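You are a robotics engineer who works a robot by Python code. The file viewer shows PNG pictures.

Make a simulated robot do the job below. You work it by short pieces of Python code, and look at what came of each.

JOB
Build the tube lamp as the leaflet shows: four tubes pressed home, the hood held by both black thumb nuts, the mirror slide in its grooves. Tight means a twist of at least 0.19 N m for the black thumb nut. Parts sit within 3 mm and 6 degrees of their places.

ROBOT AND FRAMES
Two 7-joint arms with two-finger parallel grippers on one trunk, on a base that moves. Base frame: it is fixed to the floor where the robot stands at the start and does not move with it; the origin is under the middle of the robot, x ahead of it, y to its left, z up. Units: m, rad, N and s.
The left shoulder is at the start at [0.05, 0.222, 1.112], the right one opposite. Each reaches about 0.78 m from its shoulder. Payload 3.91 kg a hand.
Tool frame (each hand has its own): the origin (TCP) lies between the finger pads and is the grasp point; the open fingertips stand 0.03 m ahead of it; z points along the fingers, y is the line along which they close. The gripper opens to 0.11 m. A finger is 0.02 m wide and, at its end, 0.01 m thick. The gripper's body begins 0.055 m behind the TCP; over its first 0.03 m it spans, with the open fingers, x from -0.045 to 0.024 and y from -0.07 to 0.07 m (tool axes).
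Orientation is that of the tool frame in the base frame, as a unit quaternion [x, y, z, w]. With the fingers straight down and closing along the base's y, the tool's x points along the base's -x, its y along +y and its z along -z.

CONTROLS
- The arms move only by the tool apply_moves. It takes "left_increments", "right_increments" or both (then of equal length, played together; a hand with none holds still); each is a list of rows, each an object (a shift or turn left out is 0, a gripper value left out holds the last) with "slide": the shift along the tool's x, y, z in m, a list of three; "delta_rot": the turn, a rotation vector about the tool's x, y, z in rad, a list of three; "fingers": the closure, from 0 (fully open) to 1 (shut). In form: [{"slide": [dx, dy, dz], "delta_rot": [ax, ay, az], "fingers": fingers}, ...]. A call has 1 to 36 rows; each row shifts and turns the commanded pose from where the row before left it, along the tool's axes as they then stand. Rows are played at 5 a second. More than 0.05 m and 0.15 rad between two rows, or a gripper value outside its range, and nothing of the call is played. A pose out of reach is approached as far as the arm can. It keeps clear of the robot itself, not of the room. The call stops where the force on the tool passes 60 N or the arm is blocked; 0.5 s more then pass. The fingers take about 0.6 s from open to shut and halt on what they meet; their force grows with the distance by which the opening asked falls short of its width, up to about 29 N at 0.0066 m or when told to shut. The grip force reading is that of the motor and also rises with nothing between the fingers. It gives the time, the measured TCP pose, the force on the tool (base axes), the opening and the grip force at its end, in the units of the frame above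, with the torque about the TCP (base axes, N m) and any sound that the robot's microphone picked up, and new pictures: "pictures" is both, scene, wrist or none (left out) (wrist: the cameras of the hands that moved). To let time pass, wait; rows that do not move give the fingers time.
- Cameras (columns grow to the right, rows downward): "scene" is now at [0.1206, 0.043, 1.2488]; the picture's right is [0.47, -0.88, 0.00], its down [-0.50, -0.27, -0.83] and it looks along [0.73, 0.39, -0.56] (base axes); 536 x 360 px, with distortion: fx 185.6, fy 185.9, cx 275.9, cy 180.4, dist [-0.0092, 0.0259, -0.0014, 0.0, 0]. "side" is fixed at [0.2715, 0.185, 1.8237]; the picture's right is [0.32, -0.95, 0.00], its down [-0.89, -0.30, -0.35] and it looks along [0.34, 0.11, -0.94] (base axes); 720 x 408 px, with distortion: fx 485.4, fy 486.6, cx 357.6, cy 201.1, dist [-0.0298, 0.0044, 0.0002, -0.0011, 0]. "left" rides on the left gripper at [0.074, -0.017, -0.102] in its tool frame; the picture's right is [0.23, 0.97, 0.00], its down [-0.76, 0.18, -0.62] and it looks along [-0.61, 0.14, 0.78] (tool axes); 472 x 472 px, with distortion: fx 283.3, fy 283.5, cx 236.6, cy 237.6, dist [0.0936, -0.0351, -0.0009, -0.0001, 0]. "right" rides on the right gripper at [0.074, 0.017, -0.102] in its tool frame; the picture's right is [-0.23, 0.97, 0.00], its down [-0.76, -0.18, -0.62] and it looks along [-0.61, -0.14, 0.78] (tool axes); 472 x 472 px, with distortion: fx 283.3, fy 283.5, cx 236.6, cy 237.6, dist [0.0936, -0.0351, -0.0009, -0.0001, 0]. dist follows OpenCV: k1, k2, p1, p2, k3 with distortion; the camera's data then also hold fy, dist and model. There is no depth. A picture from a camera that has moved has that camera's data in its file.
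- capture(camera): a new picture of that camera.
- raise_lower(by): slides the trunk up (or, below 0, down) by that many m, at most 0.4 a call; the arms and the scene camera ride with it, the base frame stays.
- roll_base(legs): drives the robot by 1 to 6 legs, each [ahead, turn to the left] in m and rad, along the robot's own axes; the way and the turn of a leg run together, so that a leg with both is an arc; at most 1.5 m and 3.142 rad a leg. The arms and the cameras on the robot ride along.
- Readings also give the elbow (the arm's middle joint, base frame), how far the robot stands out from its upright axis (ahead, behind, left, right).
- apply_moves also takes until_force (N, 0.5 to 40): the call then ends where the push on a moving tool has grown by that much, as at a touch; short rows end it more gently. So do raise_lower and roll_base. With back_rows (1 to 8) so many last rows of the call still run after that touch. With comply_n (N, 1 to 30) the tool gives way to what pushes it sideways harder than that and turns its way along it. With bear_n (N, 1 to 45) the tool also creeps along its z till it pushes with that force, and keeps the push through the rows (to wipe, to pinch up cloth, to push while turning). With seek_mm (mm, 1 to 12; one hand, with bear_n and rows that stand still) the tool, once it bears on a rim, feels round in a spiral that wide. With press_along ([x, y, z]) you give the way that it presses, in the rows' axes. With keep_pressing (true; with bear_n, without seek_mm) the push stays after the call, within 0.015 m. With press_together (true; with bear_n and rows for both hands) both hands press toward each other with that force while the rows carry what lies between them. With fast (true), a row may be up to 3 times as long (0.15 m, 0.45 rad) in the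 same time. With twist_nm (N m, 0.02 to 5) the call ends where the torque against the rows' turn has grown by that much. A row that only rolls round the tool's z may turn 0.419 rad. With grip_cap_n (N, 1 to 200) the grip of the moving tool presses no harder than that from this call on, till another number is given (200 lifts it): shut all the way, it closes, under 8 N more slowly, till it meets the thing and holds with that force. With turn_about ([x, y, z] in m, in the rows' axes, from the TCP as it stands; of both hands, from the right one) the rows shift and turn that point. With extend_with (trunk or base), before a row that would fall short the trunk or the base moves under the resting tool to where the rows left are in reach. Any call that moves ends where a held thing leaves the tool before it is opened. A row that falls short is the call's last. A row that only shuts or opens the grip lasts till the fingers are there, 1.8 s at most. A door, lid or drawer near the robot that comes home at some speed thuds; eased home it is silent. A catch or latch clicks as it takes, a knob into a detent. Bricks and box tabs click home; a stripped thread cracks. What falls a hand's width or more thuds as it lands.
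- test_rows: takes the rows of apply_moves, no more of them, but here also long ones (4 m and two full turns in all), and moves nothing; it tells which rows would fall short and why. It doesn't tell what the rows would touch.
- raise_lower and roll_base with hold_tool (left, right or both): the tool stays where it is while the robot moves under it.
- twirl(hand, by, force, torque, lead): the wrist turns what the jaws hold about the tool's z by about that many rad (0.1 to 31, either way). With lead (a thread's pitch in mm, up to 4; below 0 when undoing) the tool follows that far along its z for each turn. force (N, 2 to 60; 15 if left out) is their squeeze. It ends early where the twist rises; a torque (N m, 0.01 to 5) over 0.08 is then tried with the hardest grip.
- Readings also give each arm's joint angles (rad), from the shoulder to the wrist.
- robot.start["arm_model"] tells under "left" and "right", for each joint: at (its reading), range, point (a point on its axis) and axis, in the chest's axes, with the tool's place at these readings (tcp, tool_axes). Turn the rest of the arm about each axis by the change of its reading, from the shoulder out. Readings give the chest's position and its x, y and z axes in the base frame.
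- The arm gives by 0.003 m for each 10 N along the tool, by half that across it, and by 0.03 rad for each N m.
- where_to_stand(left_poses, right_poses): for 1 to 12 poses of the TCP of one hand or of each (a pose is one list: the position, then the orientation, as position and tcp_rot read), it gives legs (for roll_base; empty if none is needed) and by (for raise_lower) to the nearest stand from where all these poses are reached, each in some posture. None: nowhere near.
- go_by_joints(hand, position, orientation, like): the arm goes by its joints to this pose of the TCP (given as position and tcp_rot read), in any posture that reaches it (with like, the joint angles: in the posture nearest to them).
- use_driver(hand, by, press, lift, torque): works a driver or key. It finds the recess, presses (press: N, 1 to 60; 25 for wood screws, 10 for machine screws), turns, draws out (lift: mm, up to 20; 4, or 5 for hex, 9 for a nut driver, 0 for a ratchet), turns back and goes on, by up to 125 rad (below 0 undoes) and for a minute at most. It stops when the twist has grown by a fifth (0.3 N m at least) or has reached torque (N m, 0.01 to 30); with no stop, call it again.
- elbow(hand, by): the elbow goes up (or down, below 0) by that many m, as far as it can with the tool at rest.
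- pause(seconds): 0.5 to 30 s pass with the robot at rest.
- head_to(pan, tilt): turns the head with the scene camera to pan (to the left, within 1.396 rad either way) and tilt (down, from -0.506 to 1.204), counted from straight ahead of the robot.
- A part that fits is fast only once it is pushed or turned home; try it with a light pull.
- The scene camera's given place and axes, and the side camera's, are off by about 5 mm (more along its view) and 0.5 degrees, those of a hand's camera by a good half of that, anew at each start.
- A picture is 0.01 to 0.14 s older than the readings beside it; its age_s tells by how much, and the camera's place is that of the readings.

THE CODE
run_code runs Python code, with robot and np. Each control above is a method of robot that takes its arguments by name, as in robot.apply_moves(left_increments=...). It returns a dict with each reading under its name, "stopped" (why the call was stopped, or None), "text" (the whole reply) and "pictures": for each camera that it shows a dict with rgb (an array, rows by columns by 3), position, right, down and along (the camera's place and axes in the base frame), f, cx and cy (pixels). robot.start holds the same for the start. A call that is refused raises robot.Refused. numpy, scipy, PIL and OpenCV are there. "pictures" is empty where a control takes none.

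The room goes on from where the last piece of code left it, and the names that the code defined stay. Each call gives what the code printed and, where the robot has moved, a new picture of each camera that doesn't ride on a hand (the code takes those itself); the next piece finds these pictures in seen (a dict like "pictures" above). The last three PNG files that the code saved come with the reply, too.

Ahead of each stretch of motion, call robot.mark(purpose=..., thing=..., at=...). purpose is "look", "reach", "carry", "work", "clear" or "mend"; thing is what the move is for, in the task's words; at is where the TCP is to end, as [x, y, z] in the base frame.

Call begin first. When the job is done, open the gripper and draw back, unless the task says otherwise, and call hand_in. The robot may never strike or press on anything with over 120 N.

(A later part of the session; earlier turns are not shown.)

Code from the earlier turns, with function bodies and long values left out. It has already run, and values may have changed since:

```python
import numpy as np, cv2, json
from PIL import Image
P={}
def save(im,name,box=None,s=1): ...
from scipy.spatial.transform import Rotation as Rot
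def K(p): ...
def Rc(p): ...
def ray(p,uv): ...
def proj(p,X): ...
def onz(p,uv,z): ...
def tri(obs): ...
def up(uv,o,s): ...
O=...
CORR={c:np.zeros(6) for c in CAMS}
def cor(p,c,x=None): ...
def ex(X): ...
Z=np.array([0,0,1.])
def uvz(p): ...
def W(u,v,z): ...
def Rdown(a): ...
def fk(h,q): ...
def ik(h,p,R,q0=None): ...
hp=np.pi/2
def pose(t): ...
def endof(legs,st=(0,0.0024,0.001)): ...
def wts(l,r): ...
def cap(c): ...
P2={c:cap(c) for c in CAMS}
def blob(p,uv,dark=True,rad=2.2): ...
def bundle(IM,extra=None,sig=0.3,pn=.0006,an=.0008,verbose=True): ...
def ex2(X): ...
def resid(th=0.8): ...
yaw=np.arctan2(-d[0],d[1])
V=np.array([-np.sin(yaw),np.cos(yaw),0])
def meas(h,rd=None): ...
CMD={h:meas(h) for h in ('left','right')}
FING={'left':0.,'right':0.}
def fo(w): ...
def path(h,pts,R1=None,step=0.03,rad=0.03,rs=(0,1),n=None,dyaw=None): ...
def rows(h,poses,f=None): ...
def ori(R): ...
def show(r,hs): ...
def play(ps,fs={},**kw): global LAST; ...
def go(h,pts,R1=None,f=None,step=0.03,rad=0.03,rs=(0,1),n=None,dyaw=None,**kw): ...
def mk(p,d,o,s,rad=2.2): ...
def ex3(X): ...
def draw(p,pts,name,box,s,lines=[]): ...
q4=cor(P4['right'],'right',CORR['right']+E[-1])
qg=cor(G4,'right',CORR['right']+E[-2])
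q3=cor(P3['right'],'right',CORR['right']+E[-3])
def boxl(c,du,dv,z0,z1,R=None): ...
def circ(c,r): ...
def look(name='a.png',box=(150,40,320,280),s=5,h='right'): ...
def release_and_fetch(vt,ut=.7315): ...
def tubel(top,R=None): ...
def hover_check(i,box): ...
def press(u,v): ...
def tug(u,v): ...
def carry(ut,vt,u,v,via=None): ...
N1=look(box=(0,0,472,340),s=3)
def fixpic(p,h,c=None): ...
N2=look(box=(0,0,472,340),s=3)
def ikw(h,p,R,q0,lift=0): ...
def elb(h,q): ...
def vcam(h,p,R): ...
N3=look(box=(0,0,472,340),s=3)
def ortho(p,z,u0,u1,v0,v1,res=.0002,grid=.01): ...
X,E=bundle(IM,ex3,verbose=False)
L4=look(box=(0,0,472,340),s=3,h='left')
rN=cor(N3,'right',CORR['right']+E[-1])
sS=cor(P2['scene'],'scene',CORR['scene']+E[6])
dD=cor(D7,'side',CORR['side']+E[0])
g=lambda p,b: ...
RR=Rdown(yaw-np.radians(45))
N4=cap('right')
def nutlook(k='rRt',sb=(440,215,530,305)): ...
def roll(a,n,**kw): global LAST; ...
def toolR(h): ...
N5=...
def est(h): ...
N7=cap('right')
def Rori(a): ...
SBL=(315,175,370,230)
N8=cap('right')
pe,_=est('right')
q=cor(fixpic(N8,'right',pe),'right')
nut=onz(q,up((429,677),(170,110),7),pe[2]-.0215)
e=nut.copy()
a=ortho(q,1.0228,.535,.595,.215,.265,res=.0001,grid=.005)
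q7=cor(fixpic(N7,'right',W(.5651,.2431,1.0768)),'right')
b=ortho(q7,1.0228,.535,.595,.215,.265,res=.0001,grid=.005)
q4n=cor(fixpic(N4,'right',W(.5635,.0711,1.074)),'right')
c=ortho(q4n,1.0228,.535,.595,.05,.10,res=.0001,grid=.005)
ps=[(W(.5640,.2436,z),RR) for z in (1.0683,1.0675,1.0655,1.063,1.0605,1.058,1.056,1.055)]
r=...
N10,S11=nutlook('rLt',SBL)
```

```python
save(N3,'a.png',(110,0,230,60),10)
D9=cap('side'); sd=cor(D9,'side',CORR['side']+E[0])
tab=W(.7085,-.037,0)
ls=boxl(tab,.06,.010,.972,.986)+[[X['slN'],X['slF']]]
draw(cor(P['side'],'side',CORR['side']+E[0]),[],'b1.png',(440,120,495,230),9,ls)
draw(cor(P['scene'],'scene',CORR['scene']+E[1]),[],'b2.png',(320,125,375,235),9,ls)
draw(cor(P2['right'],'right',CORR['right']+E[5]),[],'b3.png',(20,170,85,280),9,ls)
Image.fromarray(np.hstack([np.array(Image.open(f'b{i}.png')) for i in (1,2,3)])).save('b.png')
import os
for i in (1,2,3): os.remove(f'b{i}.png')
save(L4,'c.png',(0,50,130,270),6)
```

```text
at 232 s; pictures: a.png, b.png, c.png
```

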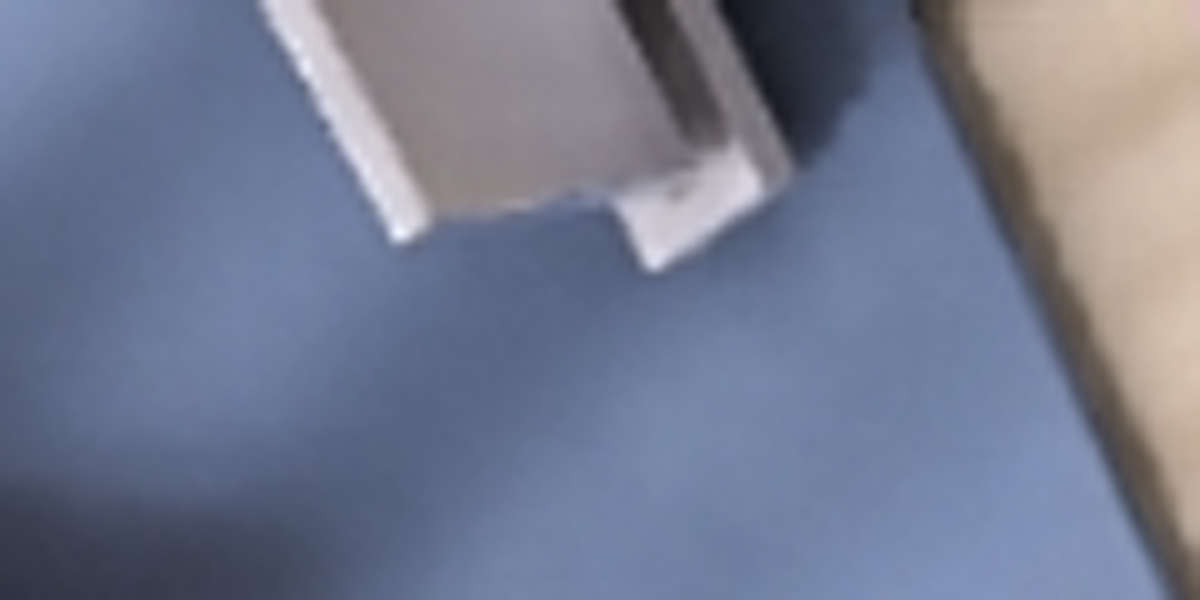

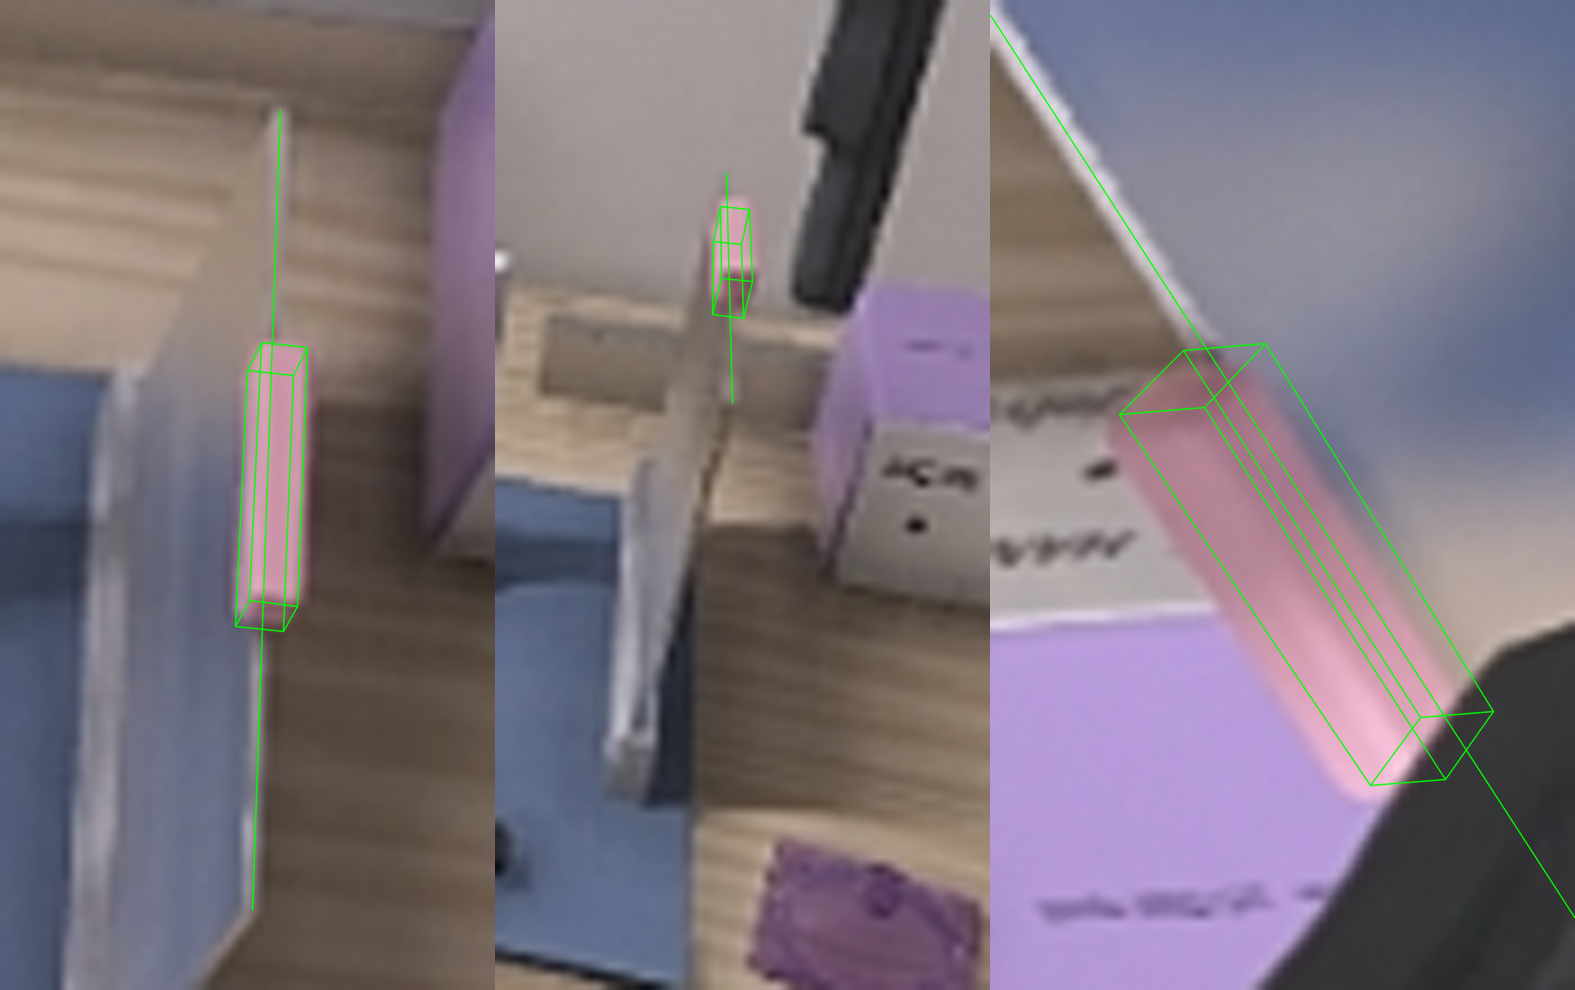

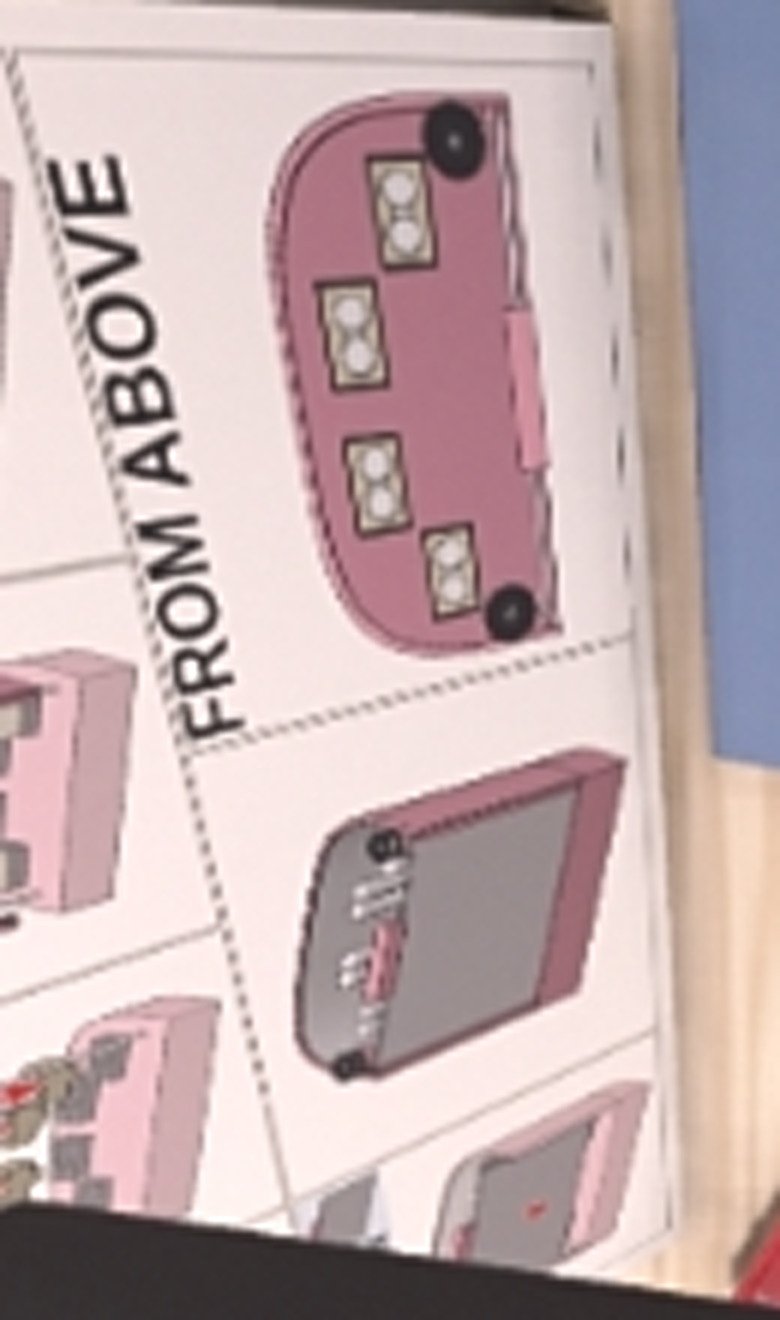

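```python
pe,p=est('right')
CMD['right']=(pe,toolR('right')); FING['right']=fo(.036)
RS=Rdown(yaw+np.pi)
robot.mark(purpose='reach',thing='mirror slide',at=list(W(.7085,-.038,.992)))
a=pe.copy(); a[2]=1.105
r=go('right',[a,W(.7085,-.038,1.10),W(.7085,-.038,1.05)],RS,f=fo(.03),step=.035,rad=.03,rs=(.12,.9))
M1=look(box=(0,0,472,340),s=3); pe,_=est('right')
q=cor(fixpic(M1,'right',pe),'right')
D10=cap('side')
Image.fromarray(np.hstack([ortho(q,z,.60,.82,-.06,-.015,res=.0002,grid=.01) for z in (.974,.989,.828)])).save('b.png')
```

```text
cam [0.5642 0.2423 1.057 ] read [0.5635 0.2431 1.0574] [143.7958   0.1888   0.2071]
right uvz [ 0.7086 -0.0372  1.0485] cmd [ 0.7085 -0.038   1.05  ] ori [-179.73   -0.1    -0.12] [180.   0.  -0.] 
  F [ 0.1 -0.   0.6] M [-0.01 -0.01 -0.03] w 0.0303 g 0.2 elb [ 0.498 -0.235  1.233] q [2.154, 0.719, -2.011, 1.515, -1.147, 1.569, 0.817]
stopped: None {"right joints allow a turn about the tool's z of": [2.269, -3.84]} t 235.5
cam [ 0.71   -0.0362  1.0501] read [ 0.7086 -0.0372  1.0485] [-179.7766   -0.0136   -0.1156]
at 235 s; pictures: scene, side, a.png, b.png
```

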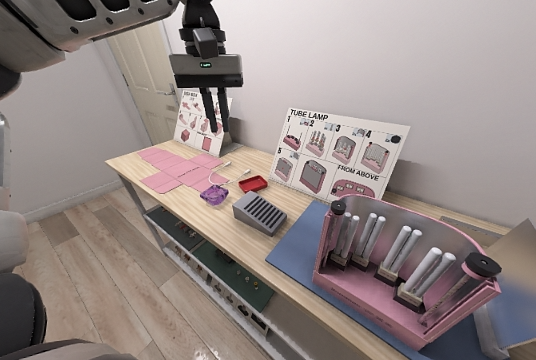

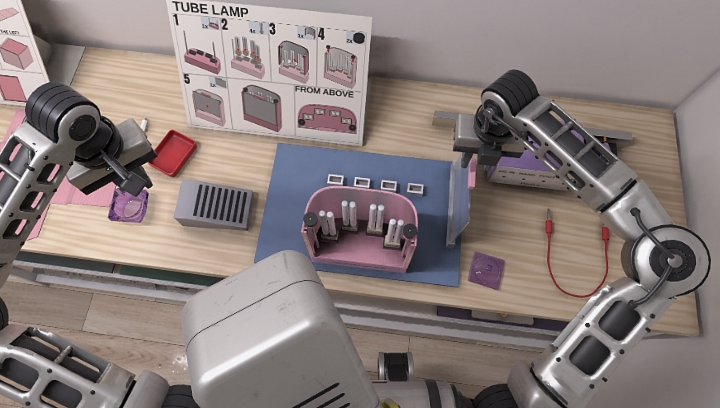

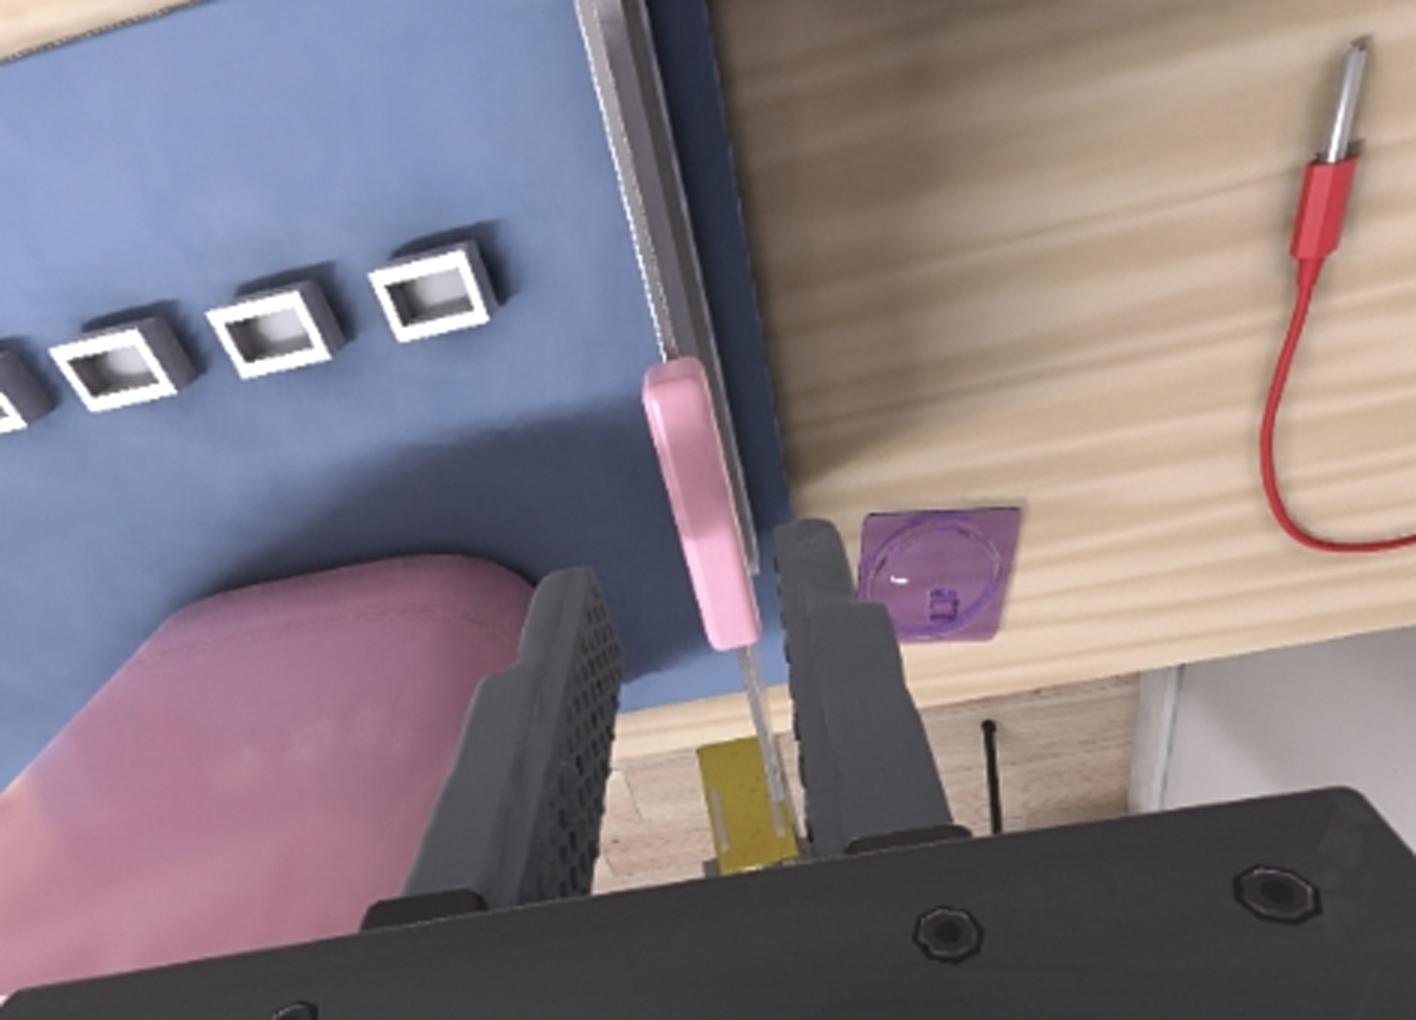

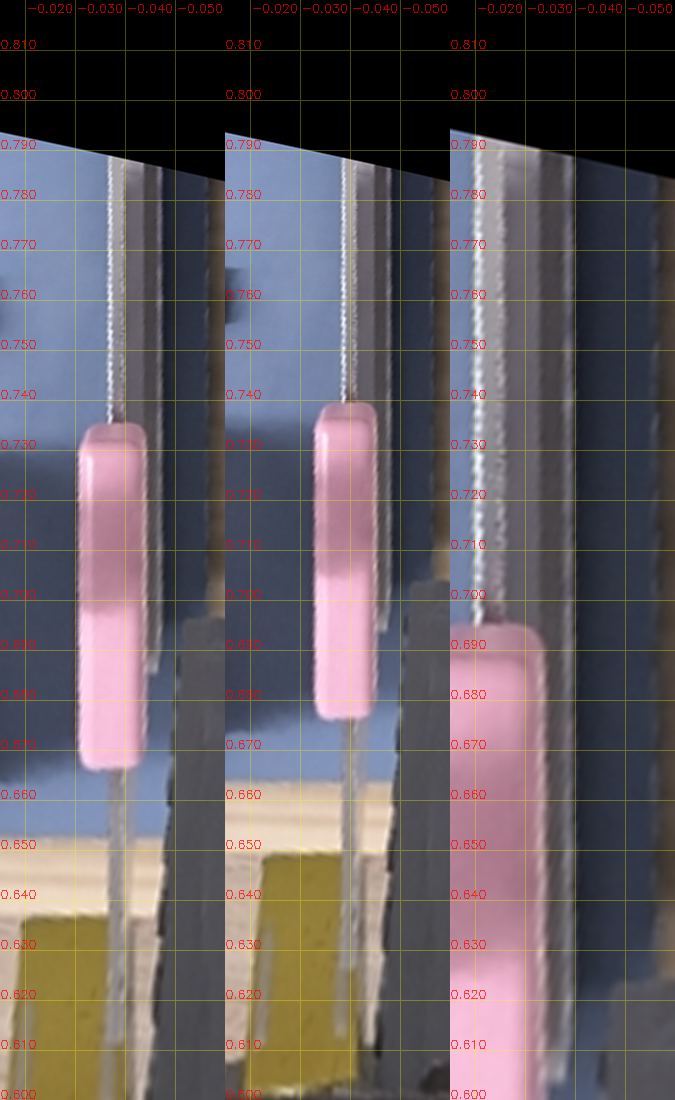

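```python
def onv(p,uv,v):
    o,d=ray(p,uv); return uvz(o+d*(v-o@V)/(d@V))
qN2=cor(fixpic(N2,'right',W(.5617,.018,.8405)),'right'); qN1=cor(fixpic(N1,'right',W(.5617,.0174,.915)),'right'); qN5=cor(fixpic(N5,'right',W(.7876,.0771,.9137)),'right')
qN4=cor(fixpic(N4,'right',W(.5638,.0713,1.074)),'right')
u3=lambda a:up(a,(0,0),3)
a,e=tri([(q,u3((777,800))),(rN,up((415,232),(110,0),10)),(cor(P2['right'],'right',CORR['right']+E[5]),u3((25,460))),(qN4,u3((660,798)))]); print('near top',uvz(a),e)
a,e=tri([(qN2,u3((1190,578))),(qN1,u3((1027,398))),(q4,u3((838,645))),(qg,u3((405,762)))]); print('near bottom',uvz(a),e)
a,e=tri([(qN5,u3((1098,660))),(qg,u3((1000,660))),(q3,u3((947,565)))]); print('far bottom',uvz(a),e)
for p_,uv in [(qN5,(1187,800)),(qN5,(1098,660)),(qg,(1070,820)),(q3,(1055,820)),(qN2,(1350,778)),(qN1,(1390,800)),(qN1,(1120,500))]: print(onv(p_,u3(uv),-.0365))
print(onv(sS,up((1446,694),(236,80),5),-.0365),onv(dD,O['side']['slF'],-.038),onv(dD,O['side']['slN'],-.038))
for uv in [(370,271),(463,247),(491,318),(402,341)]: print(uvz(onz(q,u3(uv),.8262)))
for uv in [(1128,292),(1209,268),(1195,385),(1122,402)]: print(uvz(onz(q4,u3(uv),.8262)))
```

```text
near top [ 0.6144 -0.0369  0.9754] [array([-1.3, -0.9]), array([-1.7, -1.5]), array([-0.8, -0.2]), array([-1.8,  0.2])]
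near bottom [ 0.613  -0.0316  0.8374] [array([1.8, 1.3]), array([ 1.4, -0.8]), array([-0.8, -0.8]), array([-0.1,  0. ])]
far bottom [ 0.8015 -0.0335  0.8371] [array([1.3, 0.8]), array([-0.5, -0.5]), array([ 0. , -0.5])]
[ 0.8002 -0.0365  0.8832]
[ 0.7999 -0.0365  0.8319]
[ 0.8016 -0.0365  0.9001]
[ 0.8011 -0.0365  0.9575]
[ 0.6106 -0.0365  0.8714]
[ 0.6121 -0.0365  0.951 ]
[ 0.612  -0.0365  0.8791]
[ 0.8016 -0.0365  0.9733] [ 0.8091 -0.038   0.9631] [ 0.6153 -0.038   0.9698]
[0.7432 0.0692 0.8262]
[0.7434 0.0359 0.8262]
[0.7215 0.0353 0.8262]
[0.7209 0.0688 0.8262]
[0.7194 0.0707 0.8262]
[0.7424 0.0716 0.8262]
[0.7431 0.0358 0.8262]
[0.7204 0.0359 0.8262]
at 235 s; pictures: none, as the robot has not moved
```

```python
a,e=tri([(rN,up((655,270),(110,0),10)),(qN2,u3((1141,582))),(qN1,u3((997,402))),(qg,u3((386,750)))]); print('stand +v corner',uvz(a),e)
b,e=tri([(rN,up((765,192),(110,0),10)),(qN2,u3((1210,622))),(qN1,u3((1043,430)))]); print('stand -v corner',uvz(b),e)
qt=cor(fixpic(M1,'right',W(.7089,-.0361,1.0493)),'right')
zz=(a[2]+b[2])/2
Image.fromarray(np.hstack([ortho(qt,zz,.72,.78,-.05,-.015,res=.0001,grid=.005),ortho(qt,.975,.72,.78,-.055,-.025,res=.0001,grid=.005),ortho(rN,zz,.59,.65,-.05,-.015,res=.0001,grid=.005)[:600],ortho(qN2,zz,.59,.65,-.05,-.015,res=.0001,grid=.005)[:600]]) if 0 else np.hstack([x[:595] for x in [ortho(qt,zz,.72,.78,-.05,-.015,res=.0001,grid=.005),ortho(qt,.975,.72,.78,-.055,-.025,res=.0001,grid=.005),ortho(rN,zz,.59,.65,-.05,-.015,res=.0001,grid=.005),ortho(qN2,zz,.59,.65,-.05,-.015,res=.0001,grid=.005)]])).save('a.png')
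```

```text
stand +v corner [ 0.6088 -0.0266  0.8363] [array([0.2, 0. ]), array([-0.1,  0.8]), array([-0.3, -1. ]), array([0. , 0.2])]
stand -v corner [ 0.6091 -0.04    0.8357] [array([-0.2, -0.4]), array([-1.1,  0.4]), array([0.2, 0.1])]
at 235 s; pictures: a.png
```

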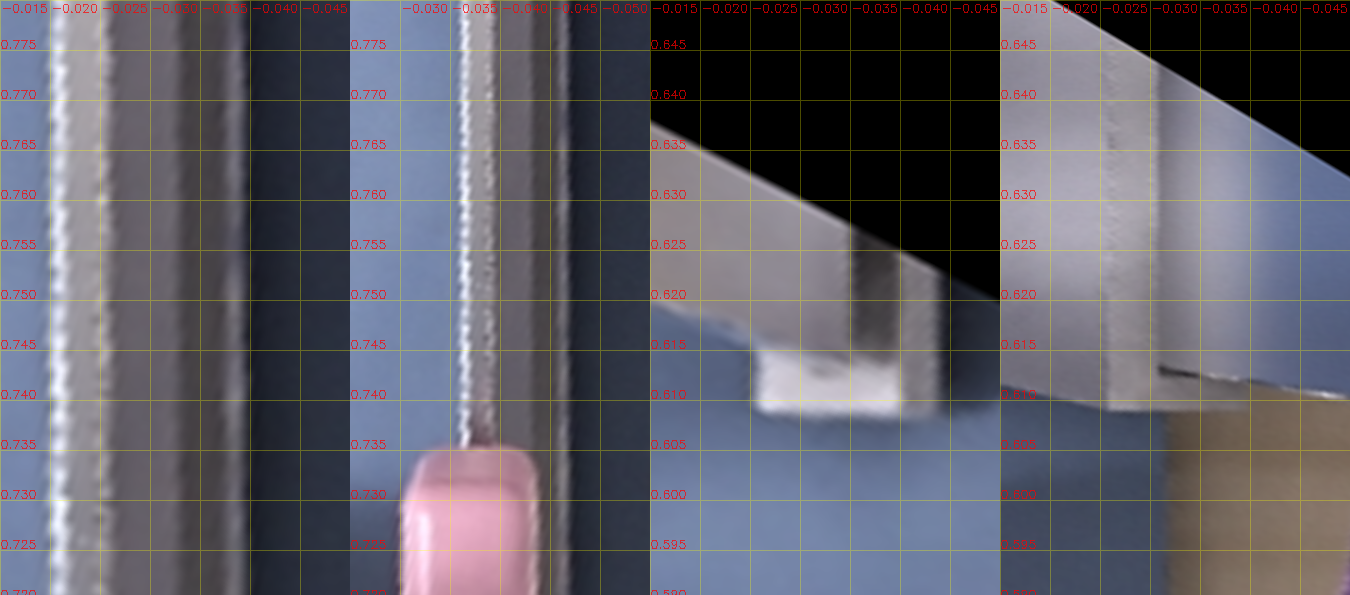

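```python
CMD['right']=(W(.7089,-.0363,1.0493),Rori([-179.8,-.03,-.1]))
GS=W(.707,-.033,.992)
ps=path('right',[W(.707,-.0355,1.02),W(.707,-.035,.992)],RS,step=.018)
r=play({'right':ps+[(GS,RS),(GS,RS),(GS,RS)]},{'right':[fo(.03)]*len(ps)+[fo(.022),fo(.016),1.]})
M2=look('b.png',box=(0,0,472,340),s=3); est('right')
robot.mark(purpose='carry',thing='mirror slide',at=list(W(.547,.158,1.04)))
if .008<r['right_width']<.014 and np.linalg.norm(r['right_contact_force'])<4:
    r=go('right',[GS+Z*.035],step=.005,until_force=8)
    M3=look(box=(0,0,472,340),s=3); est('right')
```

```text
right uvz [ 0.7078 -0.0332  0.9926] cmd [ 0.707 -0.033  0.992] ori [-179.84    0.45    0.16] [180.   0.  -0.] 
  F [-0.   0.5 -0.4] M [-0.    0.1  -0.03] w 0.0117 g 29.1 elb [ 0.508 -0.242  1.21 ] q [2.056, 0.742, -2.037, 1.587, -1.215, 1.45, 0.86]
stopped: None {'left_mean force': [-0.29, -0.48, 0.13], 'right_mean force': [0.28, 0.26, -0.01], "right joints allow a turn about the tool's z of": [2.269, -3.84]} t 237.5
cam [ 0.7077 -0.0332  0.9917] read [ 0.7078 -0.0332  0.9926] [-179.9016    0.4286    0.1346]
right uvz [ 0.7074 -0.0341  1.0275] cmd [ 0.707 -0.033  1.027] ori [-179.84    0.45    0.16] [180.   0.  -0.] 
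  F [-0.8  0.2 -0.7] M [0.03 0.03 0.01] w 0.0117 g 29.2 elb [ 0.504 -0.236  1.223] q [2.105, 0.73, -2.004, 1.545, -1.176, 1.531, 0.841]
stopped: None {"right joints allow a turn about the tool's z of": [2.269, -3.84]} t 239.6
cam [ 0.7086 -0.0332  1.0267] read [ 0.7074 -0.0341  1.0275] [-179.7814    0.4066    0.085 ]
at 240 s; pictures: scene, side, b.png, a.png
```

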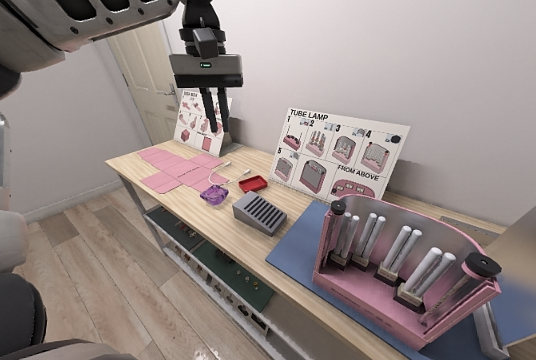

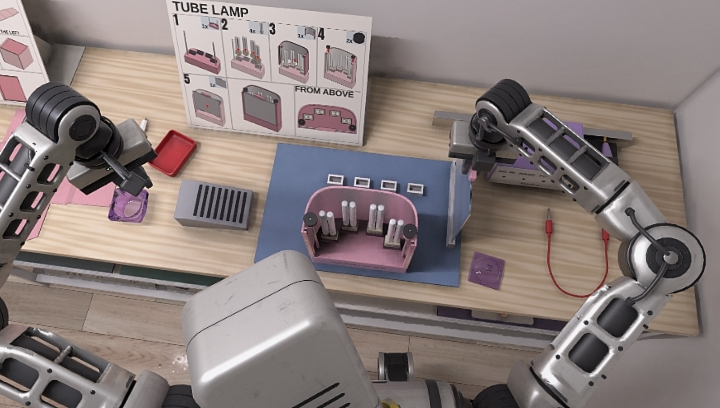

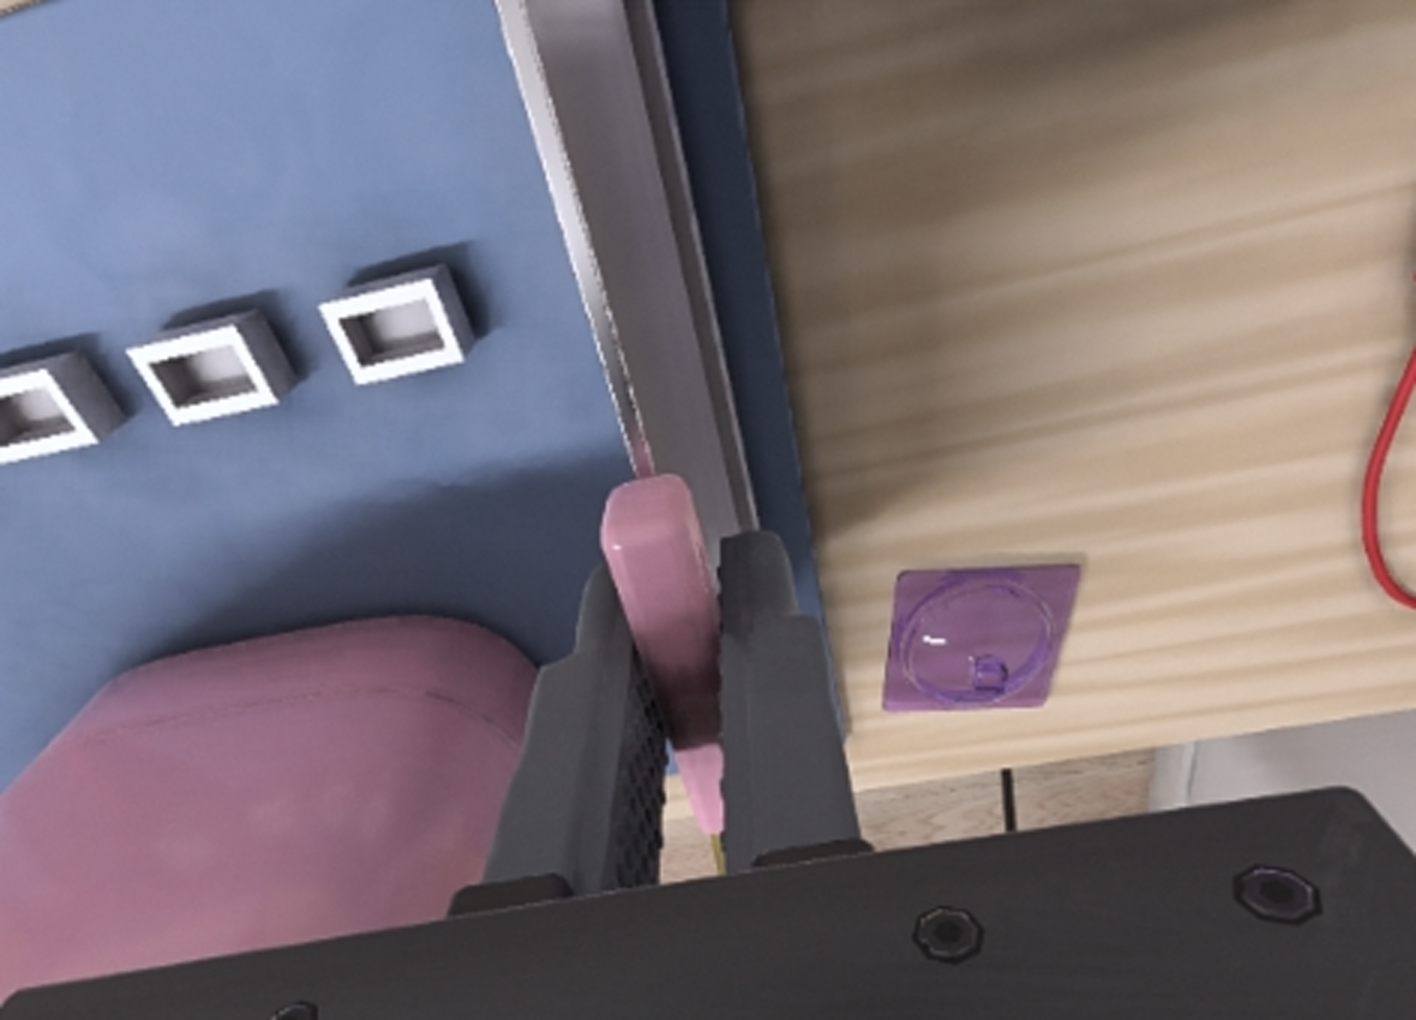

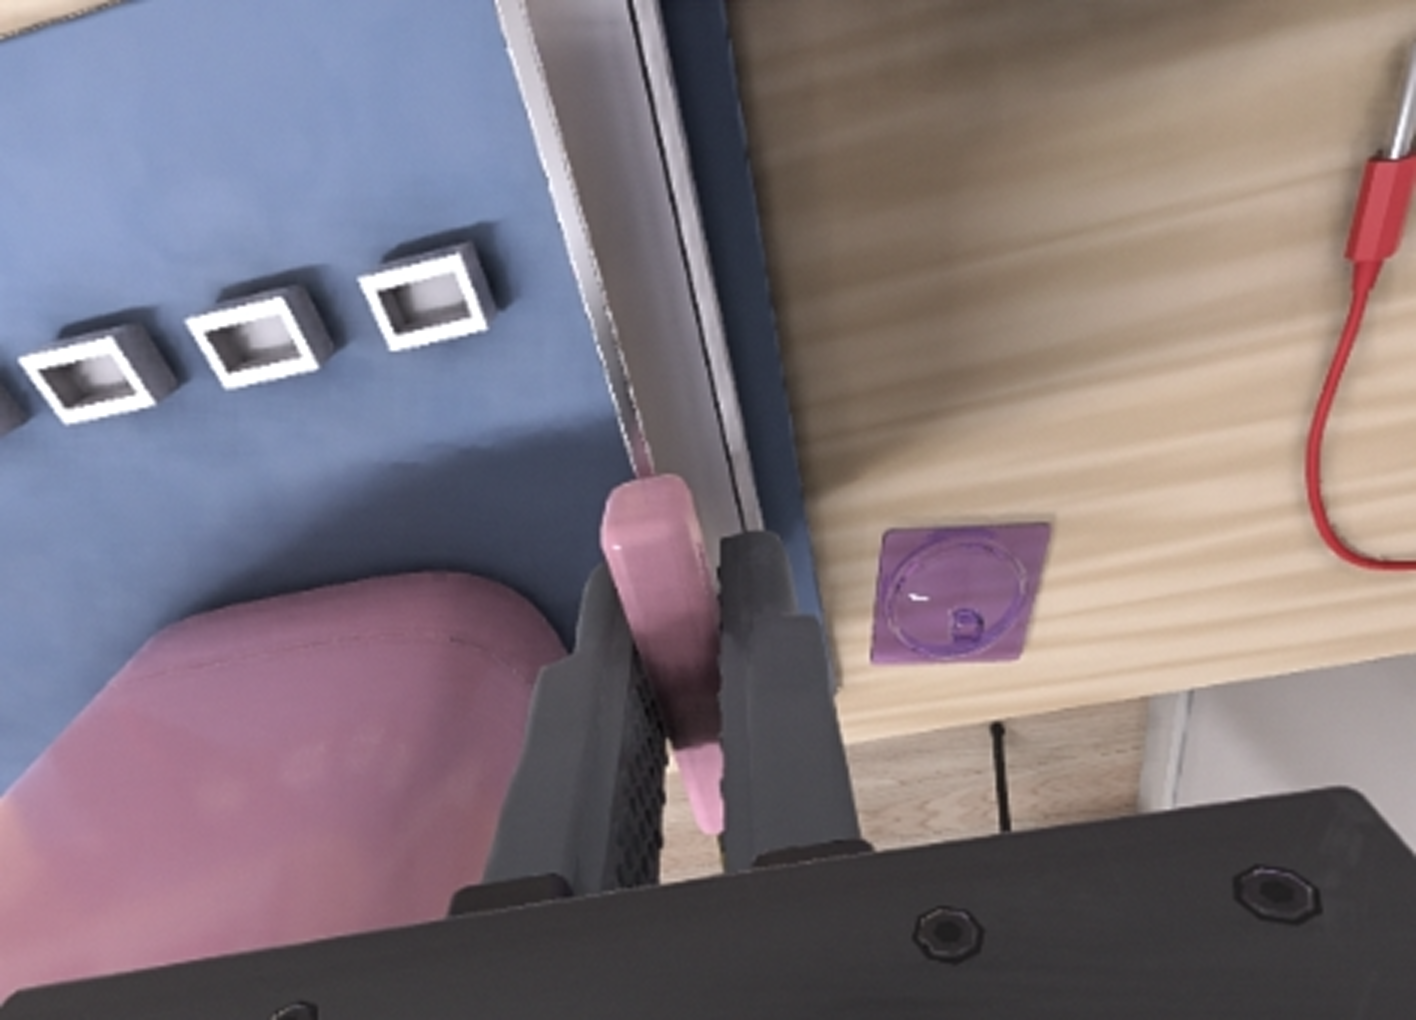

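```python
CMD['right']=(W(.7077,-.0333,1.027),Rori([-179.85,.35,.1]))
RSL=Rot.from_rotvec([0,0,hp])*Rori([180,.44,0]); print(ori(RSL))
ps=path('right',[W(.7077,-.0333,1.242),W(.5455,.1586,1.242),W(.5455,.1586,1.215)],RSL,step=.026,rad=.03,rs=(.12,.85))
t=robot.test_rows(right_increments=rows('right',ps))['text']; print(t)
if t.startswith('every'):
    r=play({'right':ps})
    M4=look(box=(0,0,472,340),s=3); pe,_=est('right'); S12=cap('scene'); D12=cap('side')
    save(S12,'b.png',(300,150,536,340),6); save(D12,'c.png',(280,150,440,280),8)
```

```text
[-90.     0.    -0.44]
every row is in reach
right uvz [0.5432 0.1598 1.2143] cmd [0.5455 0.1586 1.215 ] ori [-90.38  -0.44  -0.53] [-90.     0.    -0.44] 
  F [ 0.8 -0.5 -1. ] M [ 0.02 -0.01 -0.03] w 0.0117 g 29.3 elb [ 0.467 -0.11   1.339] q [2.471, 0.248, -1.728, 1.457, -0.723, 1.758, -0.225]
stopped: None {"right joints allow a turn about the tool's z of": [3.665, -2.967]} t 244.7
cam [0.5446 0.1602 1.2139] read [0.5432 0.1598 1.2143] [-90.2718  -0.388   -0.4686]
at 245 s; pictures: scene, side, a.png, b.png, c.png
```

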